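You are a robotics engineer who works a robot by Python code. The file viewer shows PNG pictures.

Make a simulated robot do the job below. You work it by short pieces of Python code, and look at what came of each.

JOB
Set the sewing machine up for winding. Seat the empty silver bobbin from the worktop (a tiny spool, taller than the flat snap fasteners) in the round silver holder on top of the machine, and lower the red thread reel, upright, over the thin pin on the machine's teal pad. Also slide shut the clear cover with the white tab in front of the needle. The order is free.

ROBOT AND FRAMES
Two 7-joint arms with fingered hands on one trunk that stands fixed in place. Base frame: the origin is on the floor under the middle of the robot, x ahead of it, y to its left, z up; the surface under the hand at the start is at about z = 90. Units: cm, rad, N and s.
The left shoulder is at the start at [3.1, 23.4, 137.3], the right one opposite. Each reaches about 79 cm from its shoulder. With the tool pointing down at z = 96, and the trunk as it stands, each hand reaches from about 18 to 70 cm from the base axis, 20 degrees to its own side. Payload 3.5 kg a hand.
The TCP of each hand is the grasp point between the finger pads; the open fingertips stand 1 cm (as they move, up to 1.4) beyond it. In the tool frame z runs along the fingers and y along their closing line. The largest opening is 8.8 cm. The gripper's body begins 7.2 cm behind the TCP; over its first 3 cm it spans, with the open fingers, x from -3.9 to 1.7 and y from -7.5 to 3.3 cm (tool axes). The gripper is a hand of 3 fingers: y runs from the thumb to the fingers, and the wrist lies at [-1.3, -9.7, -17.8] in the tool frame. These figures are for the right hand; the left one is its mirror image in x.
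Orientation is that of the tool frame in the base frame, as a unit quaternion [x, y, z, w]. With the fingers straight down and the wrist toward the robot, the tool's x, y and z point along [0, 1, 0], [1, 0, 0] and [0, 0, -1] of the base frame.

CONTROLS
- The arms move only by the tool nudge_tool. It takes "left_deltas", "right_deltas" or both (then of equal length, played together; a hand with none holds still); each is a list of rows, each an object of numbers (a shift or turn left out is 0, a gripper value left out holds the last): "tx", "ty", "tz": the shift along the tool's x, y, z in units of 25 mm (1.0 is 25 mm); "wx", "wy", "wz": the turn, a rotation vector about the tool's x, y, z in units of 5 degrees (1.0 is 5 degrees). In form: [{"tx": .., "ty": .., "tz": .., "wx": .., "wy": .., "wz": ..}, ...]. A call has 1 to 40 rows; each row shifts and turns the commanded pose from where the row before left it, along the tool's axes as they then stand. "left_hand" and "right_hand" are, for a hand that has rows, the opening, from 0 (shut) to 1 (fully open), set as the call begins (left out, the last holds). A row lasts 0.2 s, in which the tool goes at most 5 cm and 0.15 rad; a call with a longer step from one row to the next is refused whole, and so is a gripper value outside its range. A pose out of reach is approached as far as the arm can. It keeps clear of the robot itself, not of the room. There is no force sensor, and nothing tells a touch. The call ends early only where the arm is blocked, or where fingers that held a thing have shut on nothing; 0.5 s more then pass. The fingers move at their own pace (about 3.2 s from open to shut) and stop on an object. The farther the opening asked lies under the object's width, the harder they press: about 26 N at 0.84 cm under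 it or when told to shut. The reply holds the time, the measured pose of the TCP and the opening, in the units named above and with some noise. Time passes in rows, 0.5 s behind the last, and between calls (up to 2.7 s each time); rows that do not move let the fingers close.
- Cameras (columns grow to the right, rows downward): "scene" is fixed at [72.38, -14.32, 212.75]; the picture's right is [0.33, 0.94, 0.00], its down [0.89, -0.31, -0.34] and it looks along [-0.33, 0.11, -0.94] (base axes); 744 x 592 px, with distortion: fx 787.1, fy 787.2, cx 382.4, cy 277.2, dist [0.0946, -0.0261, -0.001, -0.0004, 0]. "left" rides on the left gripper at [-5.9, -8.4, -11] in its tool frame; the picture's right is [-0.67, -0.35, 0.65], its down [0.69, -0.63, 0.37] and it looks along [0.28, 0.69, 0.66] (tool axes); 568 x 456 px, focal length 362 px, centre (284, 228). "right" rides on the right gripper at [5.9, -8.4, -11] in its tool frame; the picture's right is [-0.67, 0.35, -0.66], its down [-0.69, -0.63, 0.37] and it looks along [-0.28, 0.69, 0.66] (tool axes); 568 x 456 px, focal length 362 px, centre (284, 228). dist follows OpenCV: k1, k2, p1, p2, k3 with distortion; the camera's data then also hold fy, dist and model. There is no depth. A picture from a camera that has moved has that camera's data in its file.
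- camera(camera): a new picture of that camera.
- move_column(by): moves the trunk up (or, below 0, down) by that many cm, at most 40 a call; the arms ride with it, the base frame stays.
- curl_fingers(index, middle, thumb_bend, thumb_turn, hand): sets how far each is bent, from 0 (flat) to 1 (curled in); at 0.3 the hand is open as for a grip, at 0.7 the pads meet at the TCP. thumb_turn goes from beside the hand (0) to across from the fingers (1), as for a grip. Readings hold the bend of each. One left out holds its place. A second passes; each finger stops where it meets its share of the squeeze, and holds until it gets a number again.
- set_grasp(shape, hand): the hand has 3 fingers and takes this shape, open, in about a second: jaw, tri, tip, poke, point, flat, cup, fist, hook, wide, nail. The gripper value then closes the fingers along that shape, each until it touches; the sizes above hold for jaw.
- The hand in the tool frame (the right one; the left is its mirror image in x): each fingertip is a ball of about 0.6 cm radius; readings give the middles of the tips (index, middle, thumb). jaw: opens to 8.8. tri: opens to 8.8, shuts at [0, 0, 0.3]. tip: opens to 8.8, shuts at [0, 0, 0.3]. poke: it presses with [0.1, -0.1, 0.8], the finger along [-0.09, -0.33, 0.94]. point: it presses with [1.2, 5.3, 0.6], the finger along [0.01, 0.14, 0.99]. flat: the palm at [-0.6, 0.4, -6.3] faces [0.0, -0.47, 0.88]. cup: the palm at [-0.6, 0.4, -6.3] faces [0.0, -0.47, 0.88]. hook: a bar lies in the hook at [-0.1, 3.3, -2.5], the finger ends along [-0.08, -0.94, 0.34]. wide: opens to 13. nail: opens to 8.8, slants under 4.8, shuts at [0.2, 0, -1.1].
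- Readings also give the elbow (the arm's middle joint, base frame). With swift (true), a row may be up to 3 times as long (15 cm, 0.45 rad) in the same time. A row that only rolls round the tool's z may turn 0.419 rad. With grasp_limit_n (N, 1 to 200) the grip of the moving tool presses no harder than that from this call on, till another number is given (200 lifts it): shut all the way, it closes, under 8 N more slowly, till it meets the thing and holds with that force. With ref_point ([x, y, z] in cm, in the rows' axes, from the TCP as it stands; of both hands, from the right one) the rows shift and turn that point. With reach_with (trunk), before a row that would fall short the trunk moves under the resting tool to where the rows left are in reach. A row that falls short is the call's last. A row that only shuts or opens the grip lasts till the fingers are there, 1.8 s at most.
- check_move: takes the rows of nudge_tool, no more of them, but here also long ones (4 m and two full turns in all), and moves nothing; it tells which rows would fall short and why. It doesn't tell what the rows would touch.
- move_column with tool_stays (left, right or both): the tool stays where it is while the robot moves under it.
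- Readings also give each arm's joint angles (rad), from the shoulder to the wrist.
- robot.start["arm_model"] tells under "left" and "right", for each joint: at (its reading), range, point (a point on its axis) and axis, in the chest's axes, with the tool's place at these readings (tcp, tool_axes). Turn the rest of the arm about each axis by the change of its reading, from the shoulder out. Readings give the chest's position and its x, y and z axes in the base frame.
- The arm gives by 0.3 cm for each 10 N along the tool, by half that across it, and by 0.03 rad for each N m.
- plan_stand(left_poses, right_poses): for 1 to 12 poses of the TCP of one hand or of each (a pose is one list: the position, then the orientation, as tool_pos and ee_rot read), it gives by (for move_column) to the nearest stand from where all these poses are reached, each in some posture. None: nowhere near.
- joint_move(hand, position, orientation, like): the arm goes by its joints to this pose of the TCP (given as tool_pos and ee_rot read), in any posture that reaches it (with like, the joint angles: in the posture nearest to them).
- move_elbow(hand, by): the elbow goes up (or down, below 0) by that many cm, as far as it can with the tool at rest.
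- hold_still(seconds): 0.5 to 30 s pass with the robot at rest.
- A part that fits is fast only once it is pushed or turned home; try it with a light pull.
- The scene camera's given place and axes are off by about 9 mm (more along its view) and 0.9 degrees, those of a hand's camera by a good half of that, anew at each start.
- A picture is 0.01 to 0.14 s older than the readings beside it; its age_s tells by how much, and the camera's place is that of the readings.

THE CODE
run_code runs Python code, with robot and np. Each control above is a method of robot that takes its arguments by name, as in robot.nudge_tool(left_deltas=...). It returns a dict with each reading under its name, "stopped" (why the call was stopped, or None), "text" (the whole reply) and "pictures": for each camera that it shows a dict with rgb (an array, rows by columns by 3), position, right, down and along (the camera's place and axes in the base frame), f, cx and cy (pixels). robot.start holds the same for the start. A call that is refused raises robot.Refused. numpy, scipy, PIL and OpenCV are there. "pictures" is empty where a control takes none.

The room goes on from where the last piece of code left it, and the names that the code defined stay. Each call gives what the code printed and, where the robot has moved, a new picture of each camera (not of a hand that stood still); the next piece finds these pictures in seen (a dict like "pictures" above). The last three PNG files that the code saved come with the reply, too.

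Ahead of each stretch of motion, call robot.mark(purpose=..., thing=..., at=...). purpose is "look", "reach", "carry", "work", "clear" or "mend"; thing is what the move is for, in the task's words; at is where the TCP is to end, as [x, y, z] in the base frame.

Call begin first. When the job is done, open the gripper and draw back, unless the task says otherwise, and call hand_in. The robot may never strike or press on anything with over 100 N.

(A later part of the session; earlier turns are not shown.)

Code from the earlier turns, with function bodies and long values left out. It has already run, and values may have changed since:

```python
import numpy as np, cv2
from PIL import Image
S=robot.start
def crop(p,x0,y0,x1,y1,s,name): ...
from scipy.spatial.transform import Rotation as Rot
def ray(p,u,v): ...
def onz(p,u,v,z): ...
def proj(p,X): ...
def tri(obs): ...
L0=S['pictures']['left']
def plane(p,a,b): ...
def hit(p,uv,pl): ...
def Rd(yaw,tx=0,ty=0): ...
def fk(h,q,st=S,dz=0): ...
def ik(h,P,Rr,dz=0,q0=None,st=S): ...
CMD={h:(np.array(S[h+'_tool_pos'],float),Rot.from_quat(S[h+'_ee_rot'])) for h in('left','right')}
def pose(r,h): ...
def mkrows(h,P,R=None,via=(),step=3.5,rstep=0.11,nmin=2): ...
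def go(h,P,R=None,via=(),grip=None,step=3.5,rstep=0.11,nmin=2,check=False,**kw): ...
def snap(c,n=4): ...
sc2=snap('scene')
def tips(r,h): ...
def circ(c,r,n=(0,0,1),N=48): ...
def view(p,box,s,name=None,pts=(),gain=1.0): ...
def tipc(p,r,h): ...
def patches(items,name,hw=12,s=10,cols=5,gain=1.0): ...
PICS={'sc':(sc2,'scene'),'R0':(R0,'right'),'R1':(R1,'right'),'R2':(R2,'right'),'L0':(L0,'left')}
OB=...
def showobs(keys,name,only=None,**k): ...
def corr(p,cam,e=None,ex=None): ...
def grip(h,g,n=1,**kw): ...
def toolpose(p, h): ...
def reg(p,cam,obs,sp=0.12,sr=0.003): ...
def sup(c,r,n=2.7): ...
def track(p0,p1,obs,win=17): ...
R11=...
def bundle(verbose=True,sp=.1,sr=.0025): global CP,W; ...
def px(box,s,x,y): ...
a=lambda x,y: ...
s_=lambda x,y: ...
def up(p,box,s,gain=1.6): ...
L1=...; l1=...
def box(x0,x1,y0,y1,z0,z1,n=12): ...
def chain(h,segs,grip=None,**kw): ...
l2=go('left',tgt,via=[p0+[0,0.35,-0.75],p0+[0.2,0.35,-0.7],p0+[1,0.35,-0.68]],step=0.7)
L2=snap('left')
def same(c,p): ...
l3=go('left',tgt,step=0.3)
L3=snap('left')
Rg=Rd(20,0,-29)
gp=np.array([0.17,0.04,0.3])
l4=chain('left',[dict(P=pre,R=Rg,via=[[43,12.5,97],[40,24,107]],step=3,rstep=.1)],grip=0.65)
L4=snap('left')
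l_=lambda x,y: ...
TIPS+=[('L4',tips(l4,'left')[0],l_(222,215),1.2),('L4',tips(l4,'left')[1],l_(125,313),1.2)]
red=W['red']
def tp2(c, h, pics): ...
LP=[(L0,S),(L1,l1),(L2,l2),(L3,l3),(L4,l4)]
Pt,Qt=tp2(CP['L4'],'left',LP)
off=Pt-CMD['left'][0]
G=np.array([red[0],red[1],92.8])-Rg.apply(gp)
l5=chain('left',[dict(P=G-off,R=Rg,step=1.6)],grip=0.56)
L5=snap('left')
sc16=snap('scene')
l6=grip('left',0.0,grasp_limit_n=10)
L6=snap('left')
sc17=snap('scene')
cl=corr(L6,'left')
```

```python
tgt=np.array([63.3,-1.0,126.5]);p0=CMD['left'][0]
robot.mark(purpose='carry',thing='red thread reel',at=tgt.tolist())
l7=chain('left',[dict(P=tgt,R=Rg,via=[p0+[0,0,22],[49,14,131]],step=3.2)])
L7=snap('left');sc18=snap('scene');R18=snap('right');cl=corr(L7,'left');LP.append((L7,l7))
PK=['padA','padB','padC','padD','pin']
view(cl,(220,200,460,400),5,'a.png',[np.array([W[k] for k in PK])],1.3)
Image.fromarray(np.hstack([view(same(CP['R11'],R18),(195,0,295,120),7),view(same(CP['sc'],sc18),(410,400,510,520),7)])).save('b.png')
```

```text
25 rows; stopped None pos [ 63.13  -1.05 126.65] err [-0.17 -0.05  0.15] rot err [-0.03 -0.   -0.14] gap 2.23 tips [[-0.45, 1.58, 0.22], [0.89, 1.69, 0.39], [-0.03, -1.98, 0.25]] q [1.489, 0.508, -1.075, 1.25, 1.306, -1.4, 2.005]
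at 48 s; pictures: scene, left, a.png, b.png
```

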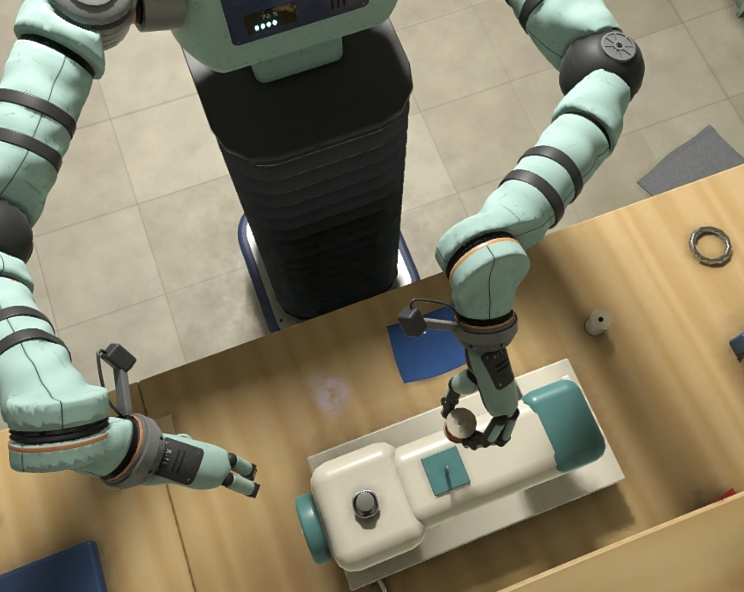

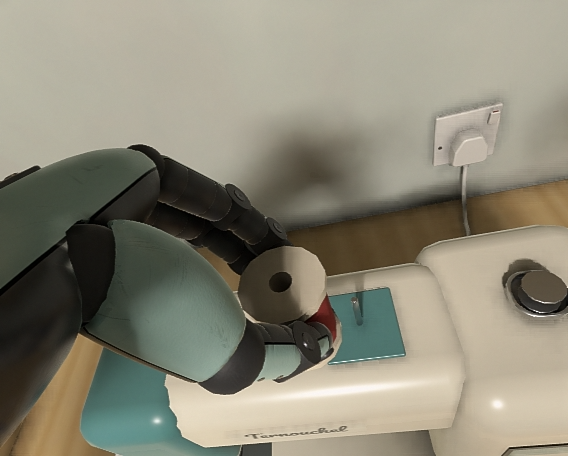

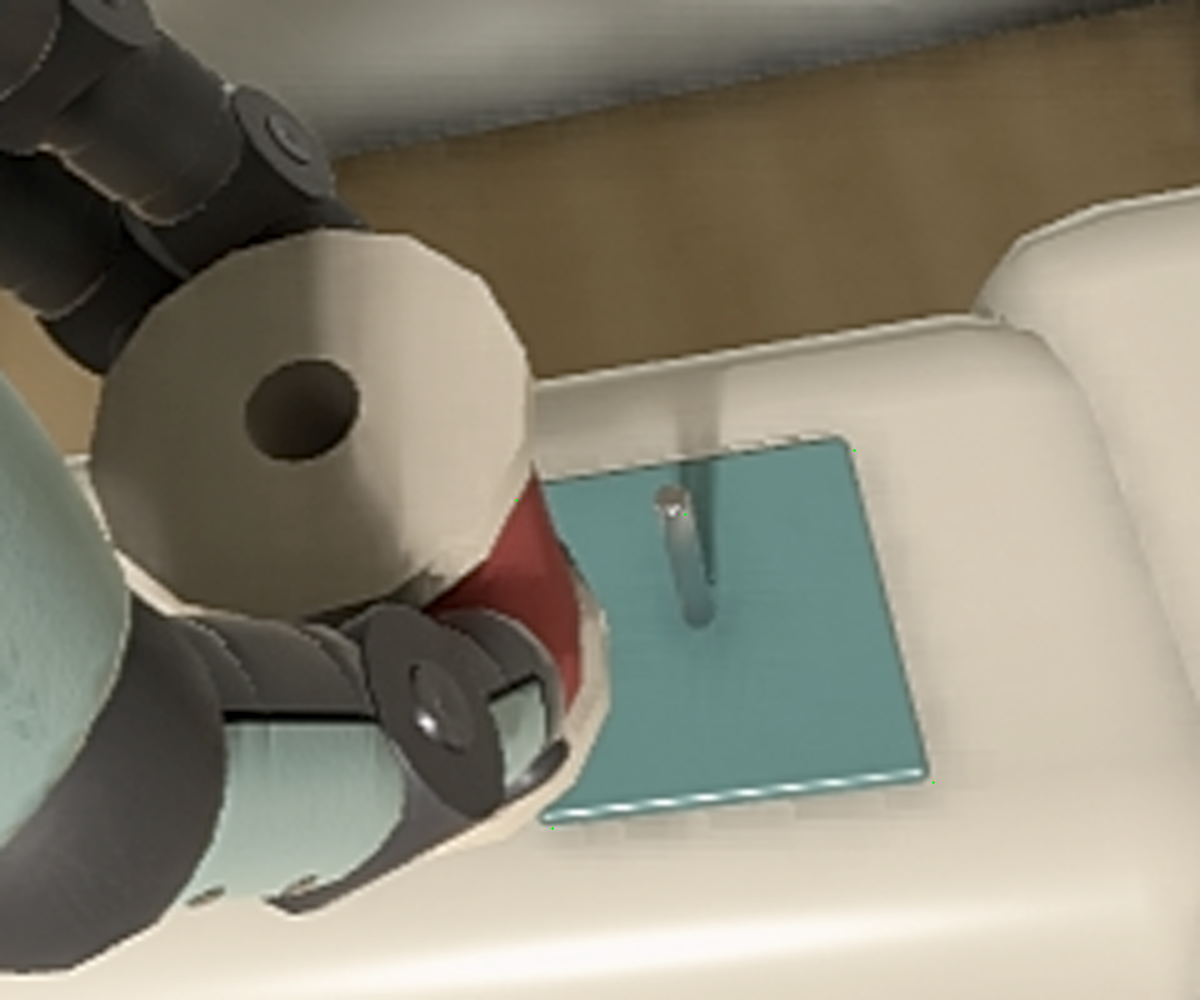

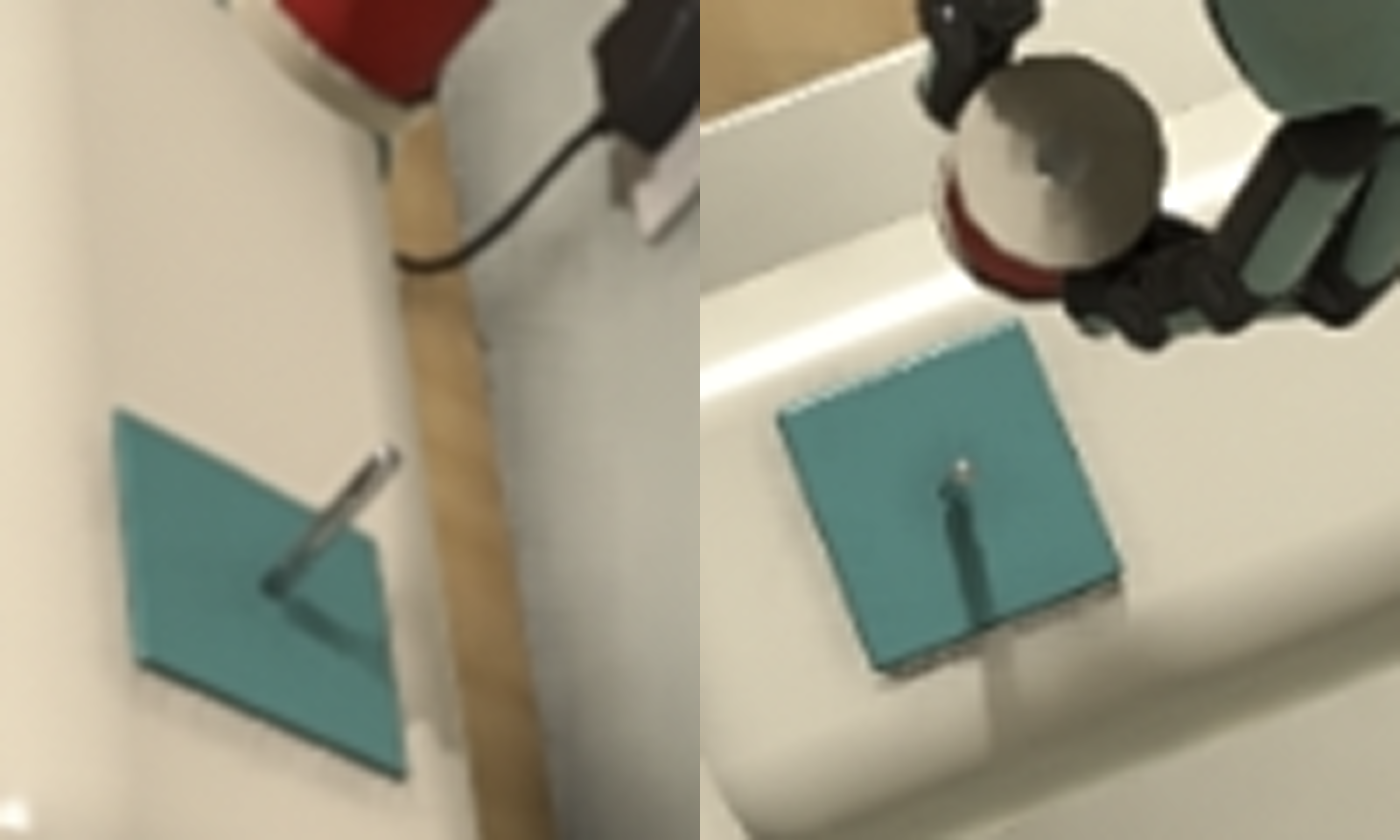

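```python
l_=lambda x,y:px((220,200),5,x,y)
PICS['L5']=(L5,'left');OB['red']['L5']=px((200,190),5,397,448);OB['white']['L5']=(302.7,90.3)
PICS['L7']=(L7,'left')
for k,uv in {'padA':l_(931,776),'padB':l_(538,823),'padD':l_(846,434),'pin':l_(670,500),'bobH':(544.5,286)}.items():OB[k]['L7']=uv
OB['top7']={'L7':l_(303,411),'sc':px((410,400),7,1061-700,162)}
showobs(['red','white','padA','padB','padD','pin','top7'],'b.png',only=['L5','L7'])
patches([(L7,544.5,286),(sc18,*OB['top7']['sc'])],'c.png',hw=40,s=7,cols=2)
bundle(['red','white','pin','padA','padB','padC','padD','bobH','holder','top7'])
dR=np.linalg.norm(W['red']-CP['L5']['position']);o,d=ray(CP['L7'],*OB['top7']['L7']);print(dR,o+d*dR,np.linalg.norm(W['top7']-o))
t7=W['top7'];print('pad centre',np.mean([W[k] for k in PK[:4]],0))
view(CP['L7'],(230,235,380,385),7,'a.png',[circ(t7,1.63),circ(t7-[0,0,4.5],1.63),circ(t7-[0,0,4.15],1.63)],1.3);
```

```text
chi2 97.44252825941876 dof 126
scene [-0.21  0.38 -0.64] [-0.39  1.05  1.37] sd [0.25 0.27 0.2 ] [0.16 0.13 0.17]
left [ 0.18 -0.13  0.73] [-0.54 -0.31  0.33] sd [0.07 0.07 0.15] [0.19 0.17 0.14]
right [ 0.4   0.41 -0.48] [-0.15 -0.01  0.07] sd [0.06 0.06 0.11] [0.15 0.15 0.12]
padA [ 64.09  -5.63 117.19] sd [0.09 0.06 0.11] {'sc': [-0.3, 0.2], 'R0': [-0.1, 0.8], 'R6': [0.2, 0.3], 'R7': [-0.2, 0.0], 'R11': [0.6, -0.5], 'L7': [-0.5, -0.2]}
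padB [ 64.1   -1.15 117.18] sd [0.1  0.07 0.11] {'sc': [0.0, -0.2], 'R0': [-0.4, 0.1], 'R11': [0.1, 0.0], 'L7': [0.2, -0.2]}
padC [ 68.6   -1.13 117.19] sd [0.11 0.07 0.11] {'sc': [0.4, -0.4], 'R0': [-0.3, -0.8], 'R6': [0.1, 0.2], 'R7': [0.0, 0.4], 'R11': [0.4, 0.0]}
padD [ 68.6   -5.66 117.17] sd [0.1  0.06 0.11] {'sc': [-0.6, 0.3], 'R0': [0.4, 0.2], 'R6': [0.2, -0.3], 'R7': [-0.2, -0.3], 'R11': [0.1, 0.1], 'L7': [0.0, 0.5]}
pin [ 66.33  -3.4  120.16] sd [0.1  0.07 0.11] {'sc': [0.4, -0.2], 'R0': [0.5, -0.1], 'R6': [-0.4, -0.2], 'R7': [0.3, -0.1], 'R11': [-0.5, 0.4], 'L7': [0.3, 0.2]}
white [52.13 30.86 94.48] sd [0.15 0.08 0.13] {'sc': [0.0, 0.1], 'L0': [0.2, 0.0], 'L4': [-0.1, -0.1], 'L5': [0.0, 0.1]}
holder [ 66.54 -13.6  117.53] sd [0.12 0.07 0.16] {'sc': [-0.1, 0.0], 'R0': [0.3, -0.1], 'R6': [-0.8, 0.2], 'R7': [0.5, -0.2]}
bobH [ 66.33 -13.54 118.61] sd [0.1  0.06 0.11] {'R11': [-0.4, -0.1], 'sc': [0.2, 0.2], 'L7': [0.1, -0.2]}
red [38.98 32.5  94.45] sd [0.13 0.09 0.19] {'L4': [-0.0, 0.1], 'sc': [0.0, 0.0], 'L5': [0.0, -0.1]}
top7 [ 63.11  -1.15 127.8 ] sd [0.11 0.08 0.14] {'L7': [-0.0, 0.0], 'sc': [-0.1, 0.1]}
[('R2', [-0.3, -0.6]), ('R2', [-0.8, 0.0]), ('R2', [2.3, 0.5]), ('R0', [-0.4, 2.3]), ('R0', [0.3, 1.1]), ('R0', [3.2, -1.0]), ('sc', [0.2, 0.7]), ('sc', [0.3, -0.8]), ('L1', [-0.6, 2.3]), ('L4', [0.5, -2.6]), ('L4', [-1.3, -0.7])]
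13.26969067379401 [ 63.17  -1.13 127.71] 13.158335937552243
pad centre [ 66.35  -3.39 117.18]
at 48 s; pictures: b.png, c.png, a.png
```

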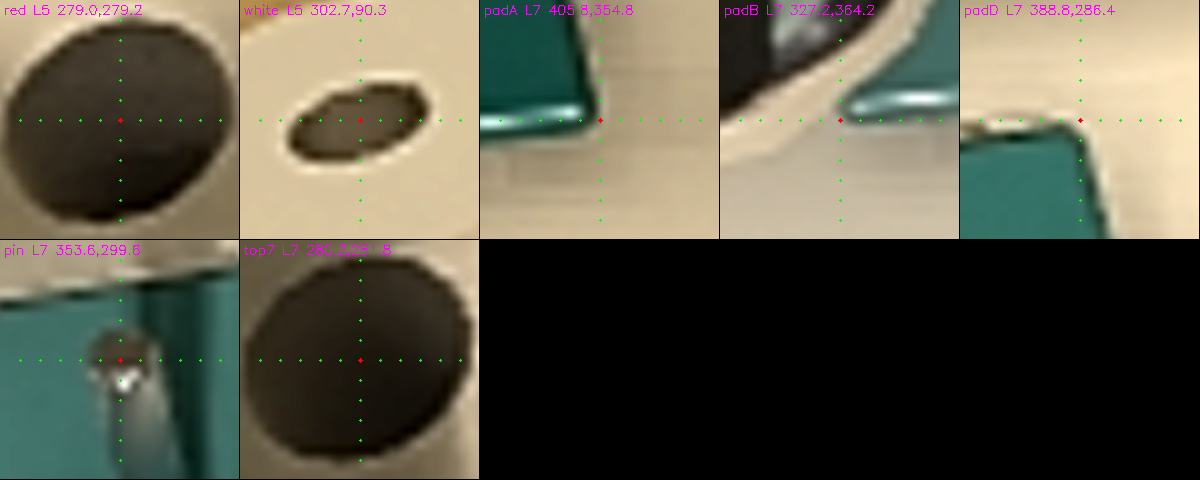

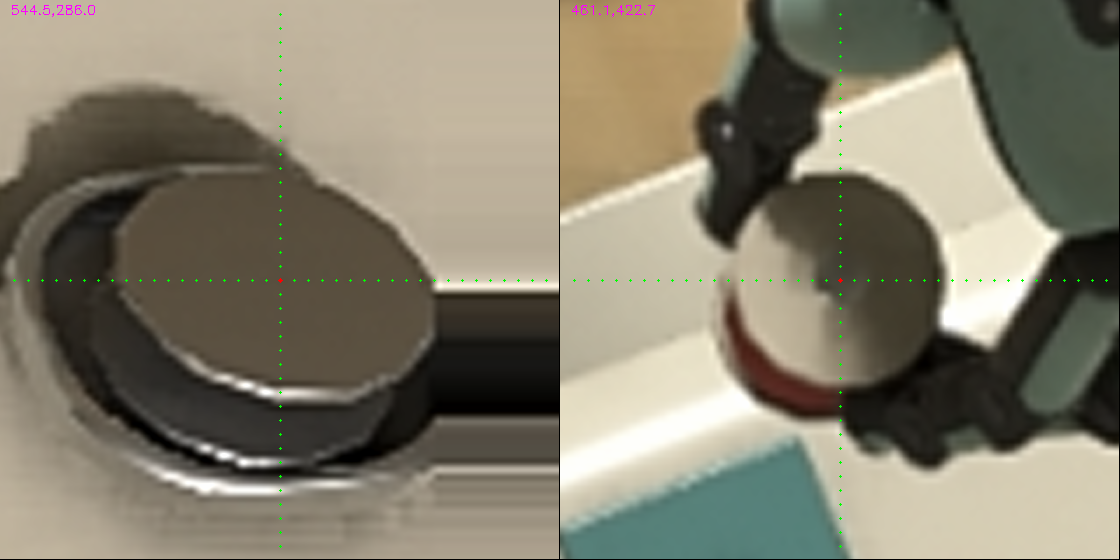

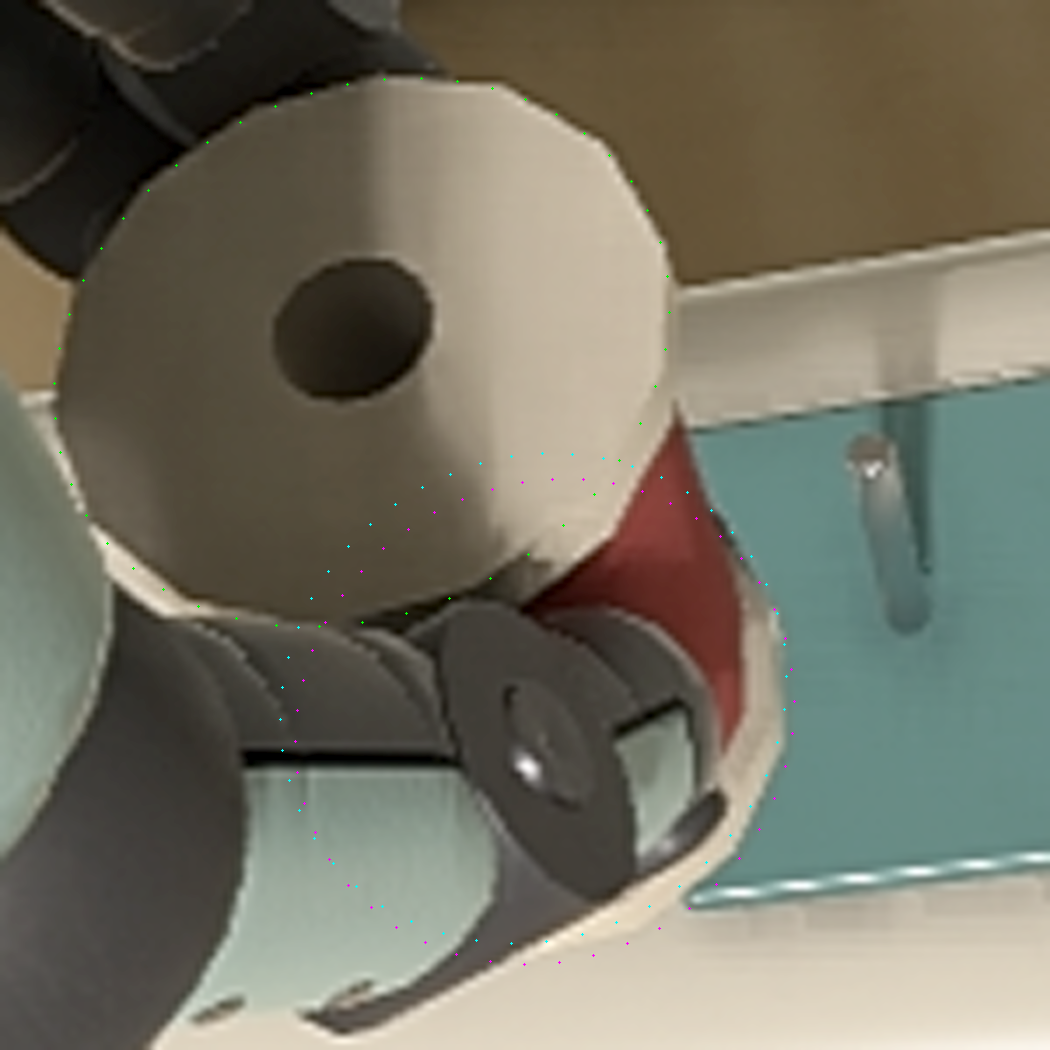

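```python
p0=CMD['left'][0];tgt=p0+[3.2,-2.28,-2.3]
robot.mark(purpose='carry',thing='red thread reel',at=tgt.tolist())
l8=chain('left',[dict(P=tgt,via=[p0+[3,-2.1,-0.3]],step=1.2)])
L8=snap('left');sc19=snap('scene');R19=snap('right');cl=corr(L8,'left');LP.append((L8,l8))
view(cl,(220,200,568,420),4,'a.png',[np.array([W[k] for k in PK+['bobH']])],1.3)
Image.fromarray(np.hstack([view(same(CP['R11'],R19),(200,0,320,120),6),view(same(CP['sc'],sc19),(410,420,500,510),8)])).save('b.png')
```

```text
6 rows; stopped None pos [ 66.47  -3.38 124.25] err [-0.03 -0.1   0.05] rot err [ 0.05 -0.03  0.04] gap 2.31 tips [[-0.45, 1.58, 0.22], [0.89, 1.69, 0.39], [-0.03, -1.98, 0.25]] q [1.508, 0.351, -1.08, 0.958, 1.253, -1.264, 1.854]
at 50 s; pictures: scene, left, a.png, b.png
```

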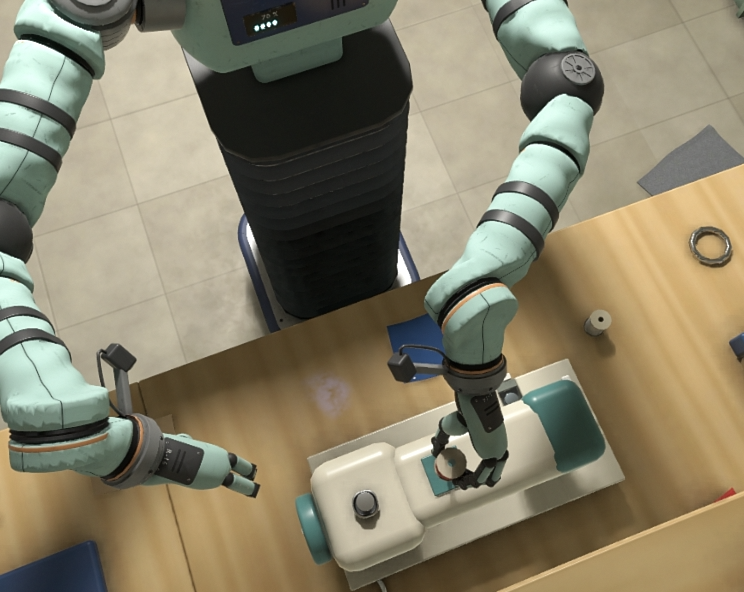

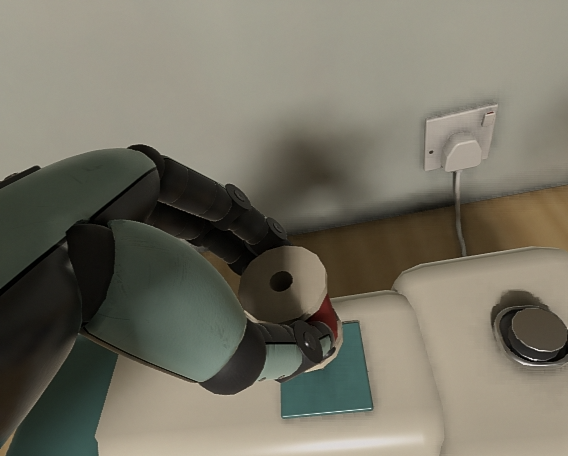

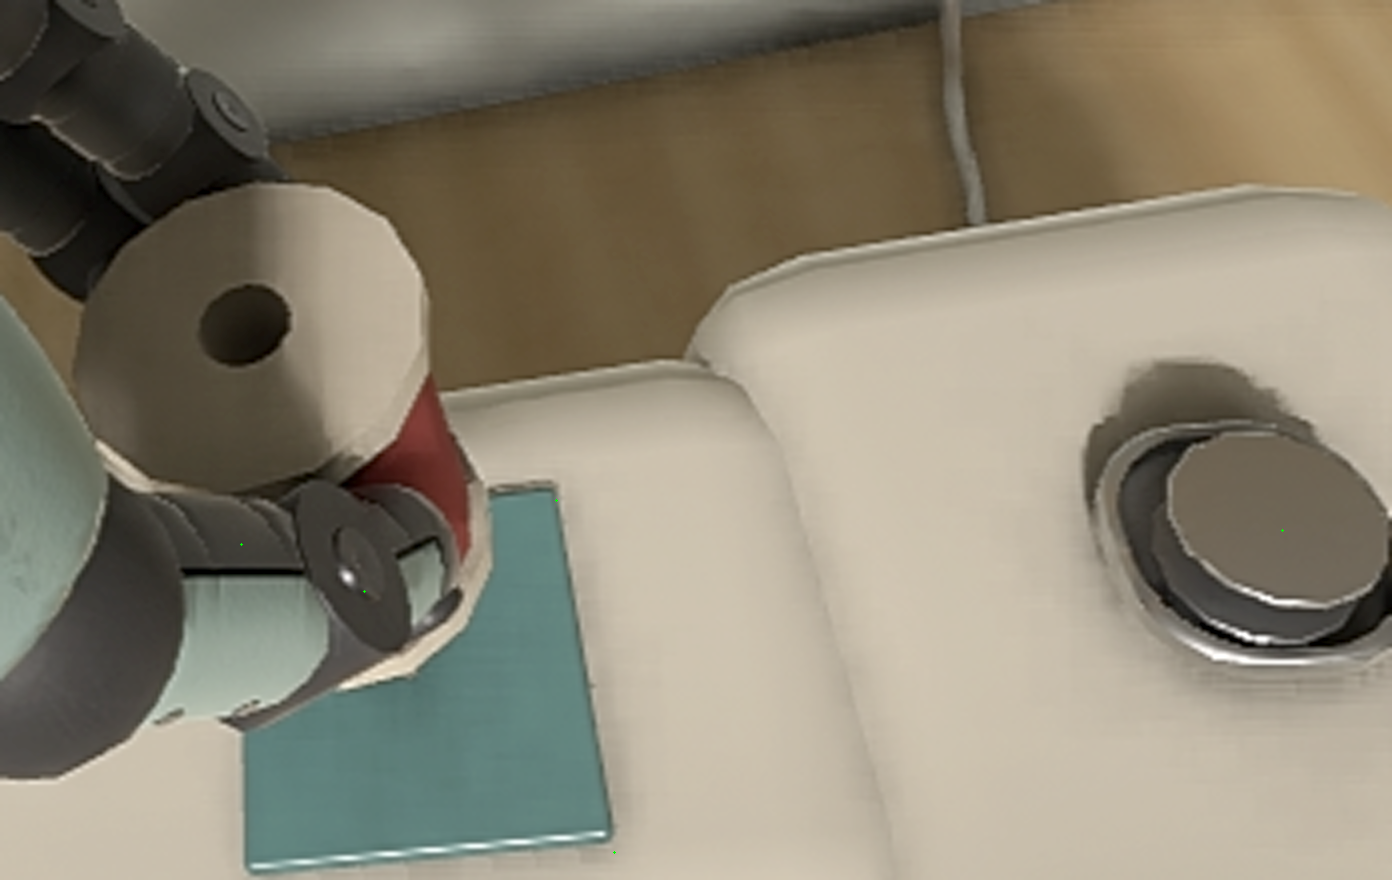

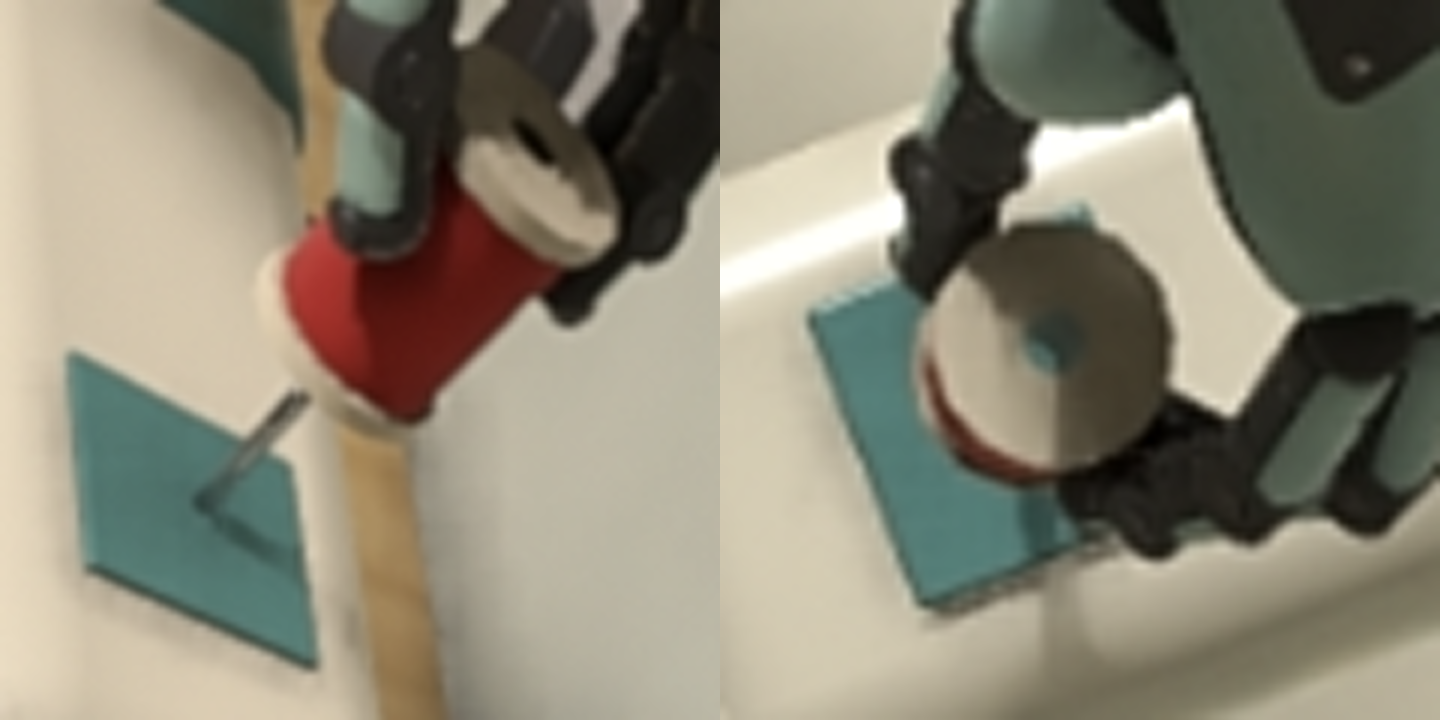

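```python
l_=lambda x,y:px((220,200),4,x,y)
oL={'padA':l_(613,837),'padB':l_(247,873),'padD':l_(554,486),'bobH':l_(1278,513)}
patches([(L8,*uv,k) for k,uv in oL.items()],'c.png')
def meas(L,Rr,Sc,oL,topL,topR,topS):
    cL=reg(L,'left',oL)
    oR=track(R11,Rr,{k:OB[k]['R11'] for k in['padA','padB','padD','bobH']},11)
    sh=np.mean([np.array(oR[k])-OB[k]['R11'] for k in oR],0);print('R shift',[(np.array(oR[k])-OB[k]['R11']).round(2) for k in oR])
    cR=same(CP['R11'],Rr);cR['cx']+=sh[0];cR['cy']+=sh[1]
    oS=track(sc2,Sc,{k:OB[k]['sc'] for k in['padA','padD','bedFR','bedBL']},11);print('S shift',[(np.array(oS[k])-OB[k]['sc']).round(2) for k in oS])
    cS=same(CP['sc'],Sc)
    X,e=tri([(cL,*topL),(cR,*topR),(cS,*topS)]);print('top',X,e,'pin',W['pin'])
    o,d=ray(cL,*topL);print('by L',o+13.2*d)
    ov=[circ(X,1.62),circ(X-[0,0,4.45],1.62),np.r_[circ(X,.43,N=16),circ(X-[0,0,4.45],.43,N=16)],np.array([W['pin']+[0,0,z] for z in np.arange(-3,6,.5)])]
    Image.fromarray(np.hstack([view(cR,(200,0,320,120),6,None,ov),view(cS,(420,435,480,495),12,None,ov)])).save('a.png')
    view(cL,(230,235,380,385),6,'b.png',ov,1.3)
    return X
X8=meas(L8,R19,sc19,oL,l_(244.5,325),px((200,0),6,535,142),px((410,420),8,1051-720,344))
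```

```text
reg [ 0.01  0.14 -0.  ] [-0.09  0.06  0.1 ] res [-0.1  -0.17  0.02 -0.1  -0.02  0.31  0.1   0.07]
R shift [array([-0.29, -0.75]), array([-0.2 , -0.74]), array([-0.11, -0.72]), array([-0.71, -0.31])]
S shift [array([ 17.27, -40.13]), array([-0.  ,  0.02]), array([0.11, 0.11]), array([-102.55,  -14.83])]
top [ 66.38  -3.48 125.62] [0.06 0.04 0.03] pin [ 66.33  -3.4  120.16]
by L [ 66.41  -3.43 125.49]
at 50 s; pictures: c.png, a.png, b.png
```

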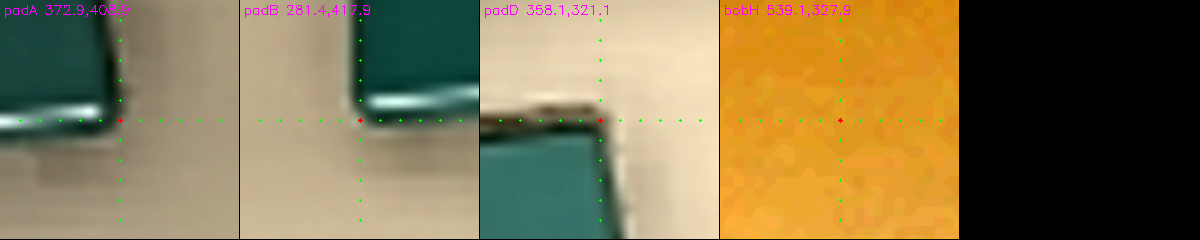

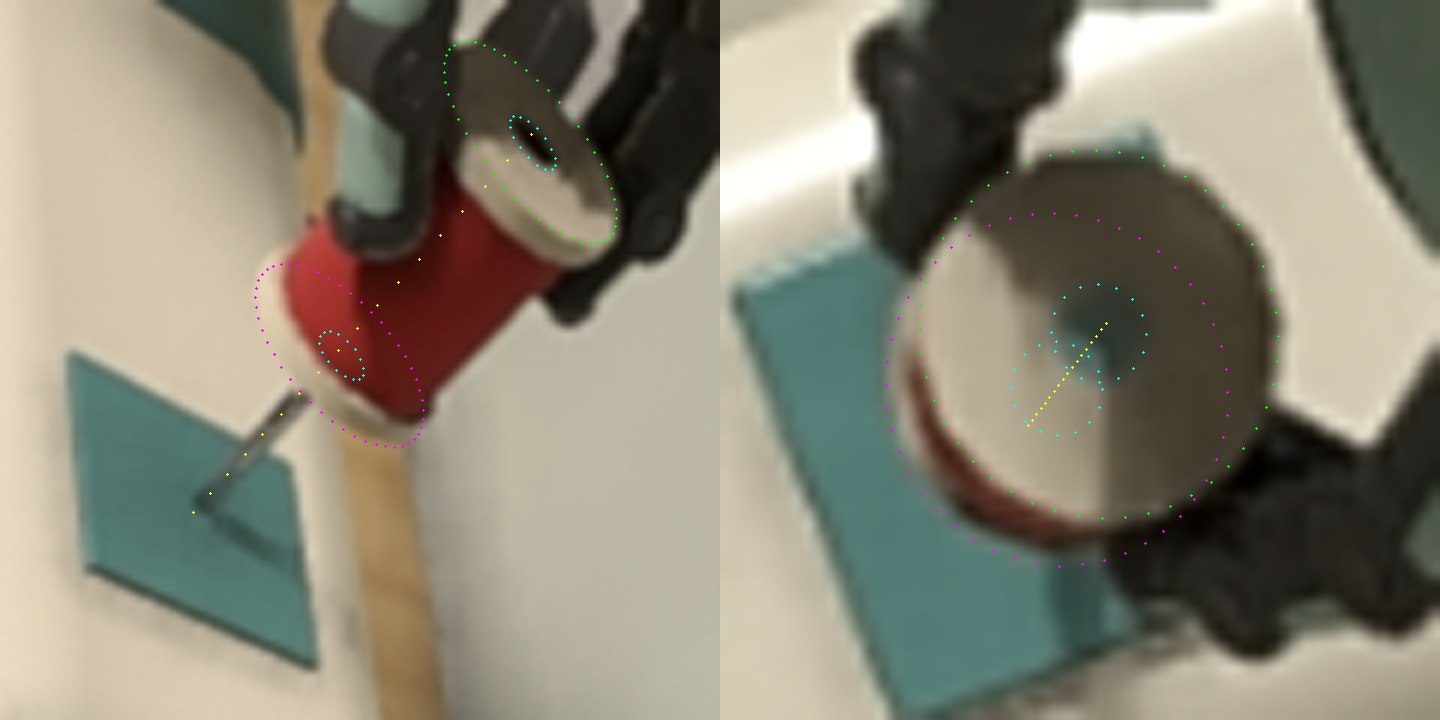

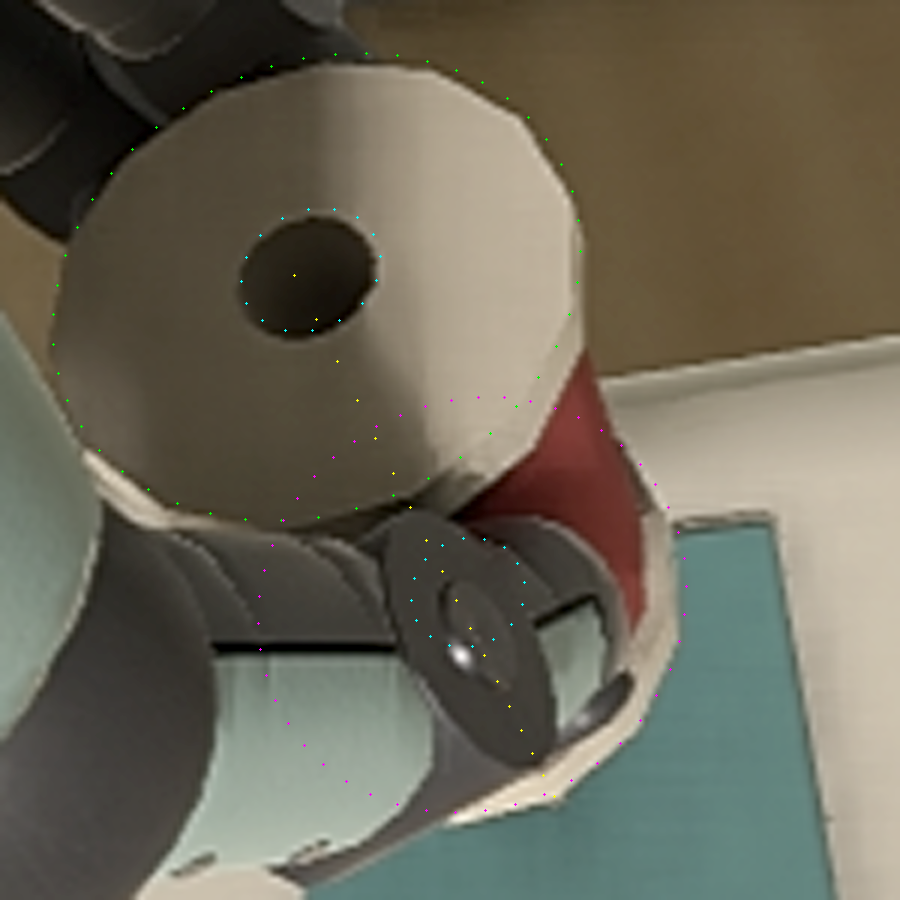

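```python
p0=CMD['left'][0];tgt=p0+[-0.02,0.03,-1.8]
robot.mark(purpose='carry',thing='red thread reel',at=tgt.tolist())
l9=chain('left',[dict(P=tgt,step=0.45)])
L9=snap('left');sc20=snap('scene');R20=snap('right')
print(track(L8,L9,{'hole':l_(244.5,325)},41),l_(244.5,325))
Image.fromarray(np.hstack([view(same(CP['R11'],R20),(200,0,320,120),6),view(same(CP['sc'],sc20),(420,435,480,495),12)])).save('b.png')
```

```text
6 rows; stopped None pos [ 66.38  -3.1  122.45] err [-0.1   0.15  0.05] rot err [-0.04  0.04  0.01] gap 2.31 tips [[-0.45, 1.58, 0.22], [0.89, 1.69, 0.39], [-0.03, -1.98, 0.25]] q [1.473, 0.353, -1.091, 0.981, 1.218, -1.239, 1.869]
{'hole': (280.3147277832031, 281.1751403808594)} (280.75, 280.875)
at 51 s; pictures: scene, left, b.png
```

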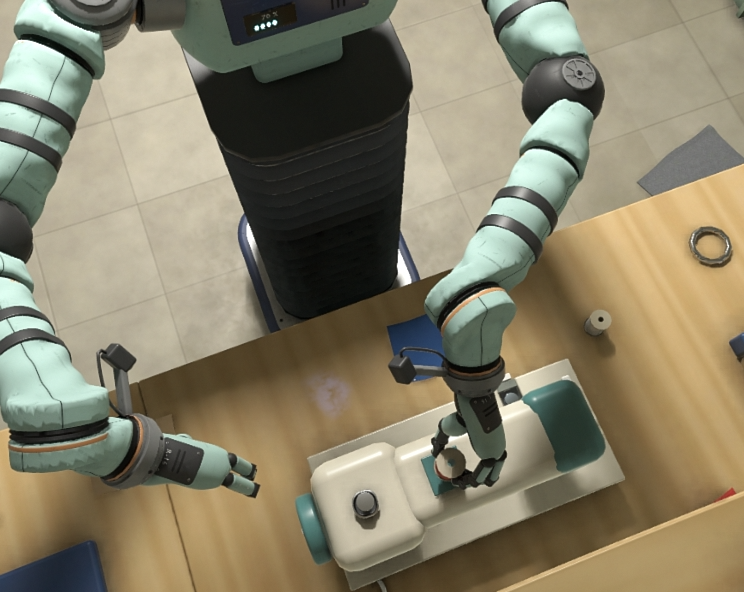

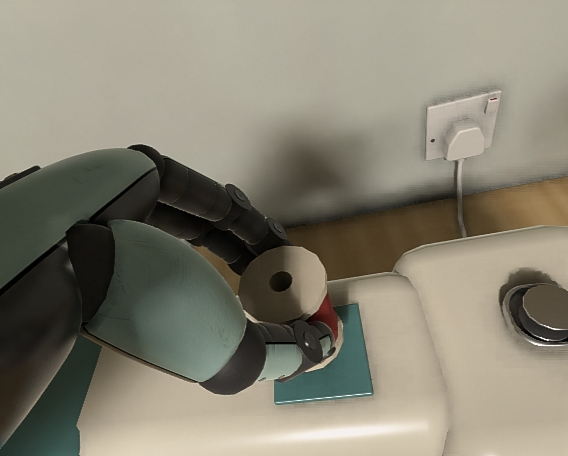

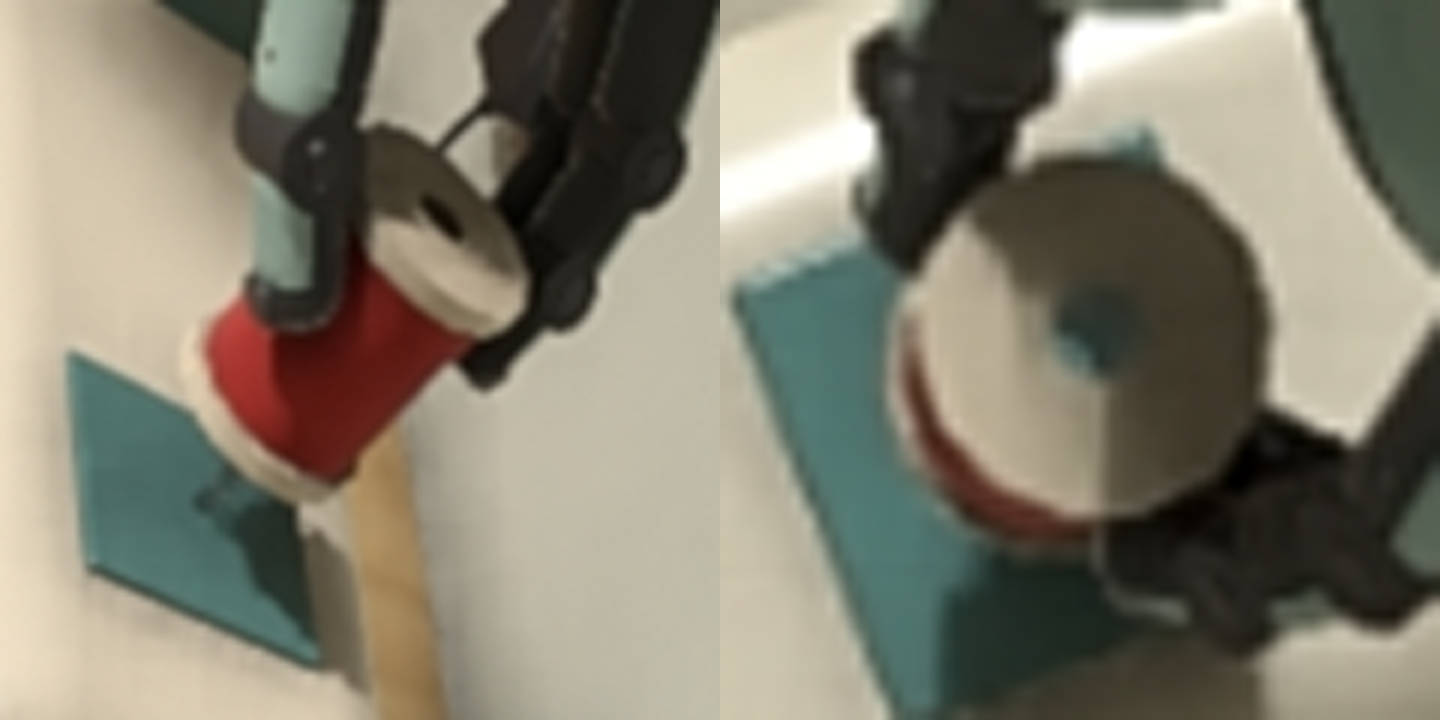

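```python
cR=same(CP['R11'],R20);cR['cx']-=.25;cR['cy']-=.7
X9,e=tri([(cR,*px((200,0),6,443,217)),(CP['sc'],*px((420,435),12,1094-720,333))]);print(X9,e)
dxy=np.clip(W['pin'][:2]+[.03,-.03]-X9[:2],-.12,.12);dz=W['padA'][2]+4.45-X9[2]-0.12;print(dxy,dz)
p0=CMD['left'][0];tgt=p0+[*dxy,float(np.clip(dz,-2.35,-2.1))]
robot.mark(purpose='carry',thing='red thread reel',at=tgt.tolist())
l10=chain('left',[dict(P=tgt,step=0.5)])
L10=snap('left');sc21=snap('scene');R21=snap('right')
print(track(L8,L10,{'hole':l_(244.5,325)},41),l_(244.5,325))
cR=same(cR,R21);Xf=np.array([*W['pin'][:2],W['padA'][2]]);ov=[circ(Xf+[0,0,4.45],1.62),circ(Xf,1.62)]
Image.fromarray(np.hstack([view(cR,(200,20,300,120),7,None,ov),view(same(CP['sc'],sc21),(415,430,485,500),10,None,ov)])).save('b.png')
```

```text
[ 66.24  -3.29 123.85] [0. 0.]
[ 0.12 -0.12] -2.335196279546163
7 rows; stopped None pos [ 66.4   -3.27 120.39] err [-0.2   0.1   0.33] rot err [ 0.01 -0.13 -0.04] gap 2.47 tips [[-0.45, 1.58, 0.22], [0.89, 1.69, 0.39], [-0.01, -1.92, 0.19]] q [1.442, 0.332, -1.103, 0.96, 1.173, -1.196, 1.864]
{'hole': (278.9354553222656, 280.4737548828125)} (280.75, 280.875)
at 53 s; pictures: scene, left, b.png
```

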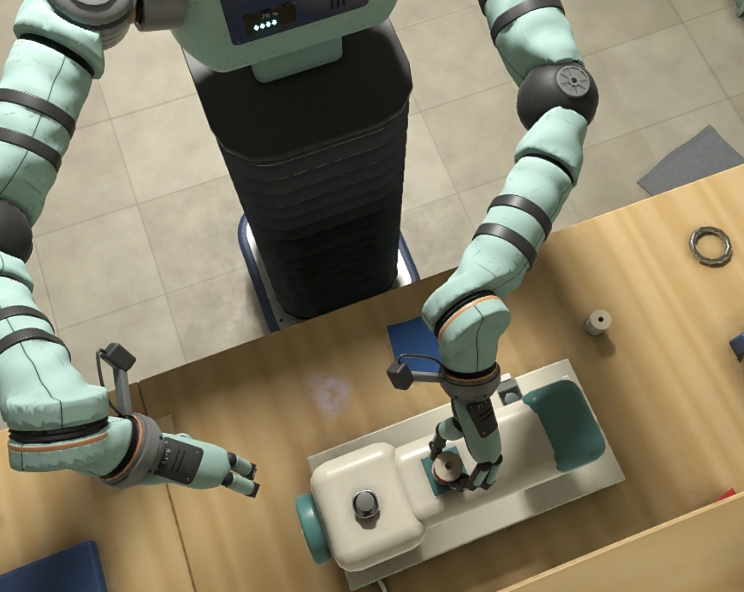

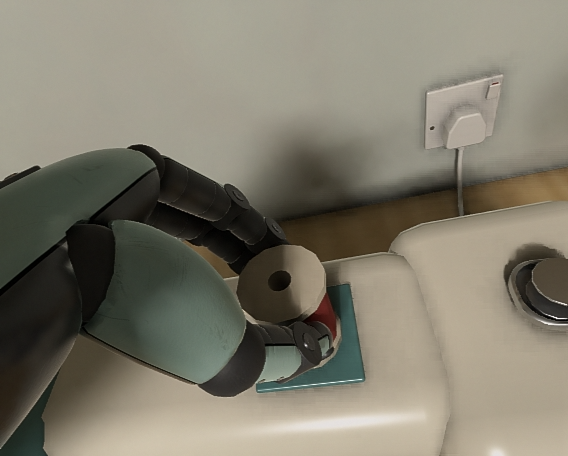

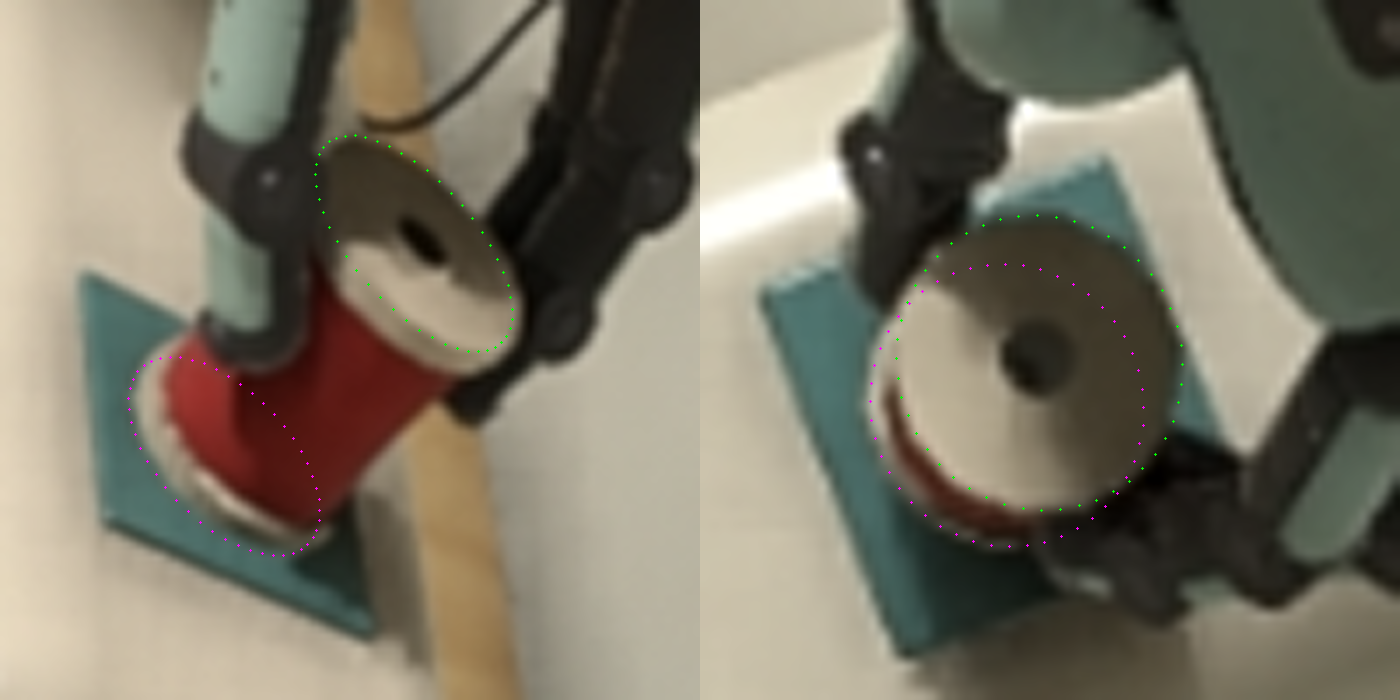

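```python
p0=CMD['left'][0];tgt=np.array([56.,12.,133.])
robot.mark(purpose='clear',thing='red thread reel',at=tgt.tolist())
l11=grip('left',0.65)
if l11['left_finger_gap']>5:
    l12=chain('left',[dict(P=tgt,R=Rd(0,0,-15),via=[p0+[-1,3,10]],step=2.5)],grip=0.9)
L12=snap('left');sc22=snap('scene');R22=snap('right')
cR=same(cR,R22)
Image.fromarray(np.hstack([view(cR,(200,20,300,120),7,None,ov),view(same(CP['sc'],sc22),(415,430,485,500),10,None,ov)])).save('a.png')
view(cR,(30,20,300,210),5,'b.png')
view(same(CP['sc'],sc22),(335,360,545,535),6,'c.png');
```

```text
54.3 None [ 66.46  -3.26 120.07] gap 5.53 [[-0.46, 3.33, 0.27], [0.92, 3.47, 0.38], [0.02, -3.45, 0.23]]
13 rows; stopped None pos [ 55.85  12.1  133.24] err [-0.15  0.1   0.24] rot err [-0.27  0.18  0.14] gap 7.95 tips [[-0.44, 4.26, 0.54], [0.94, 4.51, 0.32], [0.1, -4.7, 0.17]] q [1.485, 0.946, -0.962, 1.599, 1.749, -1.578, 1.538]
at 58 s; pictures: scene, left, a.png, b.png, c.png
```

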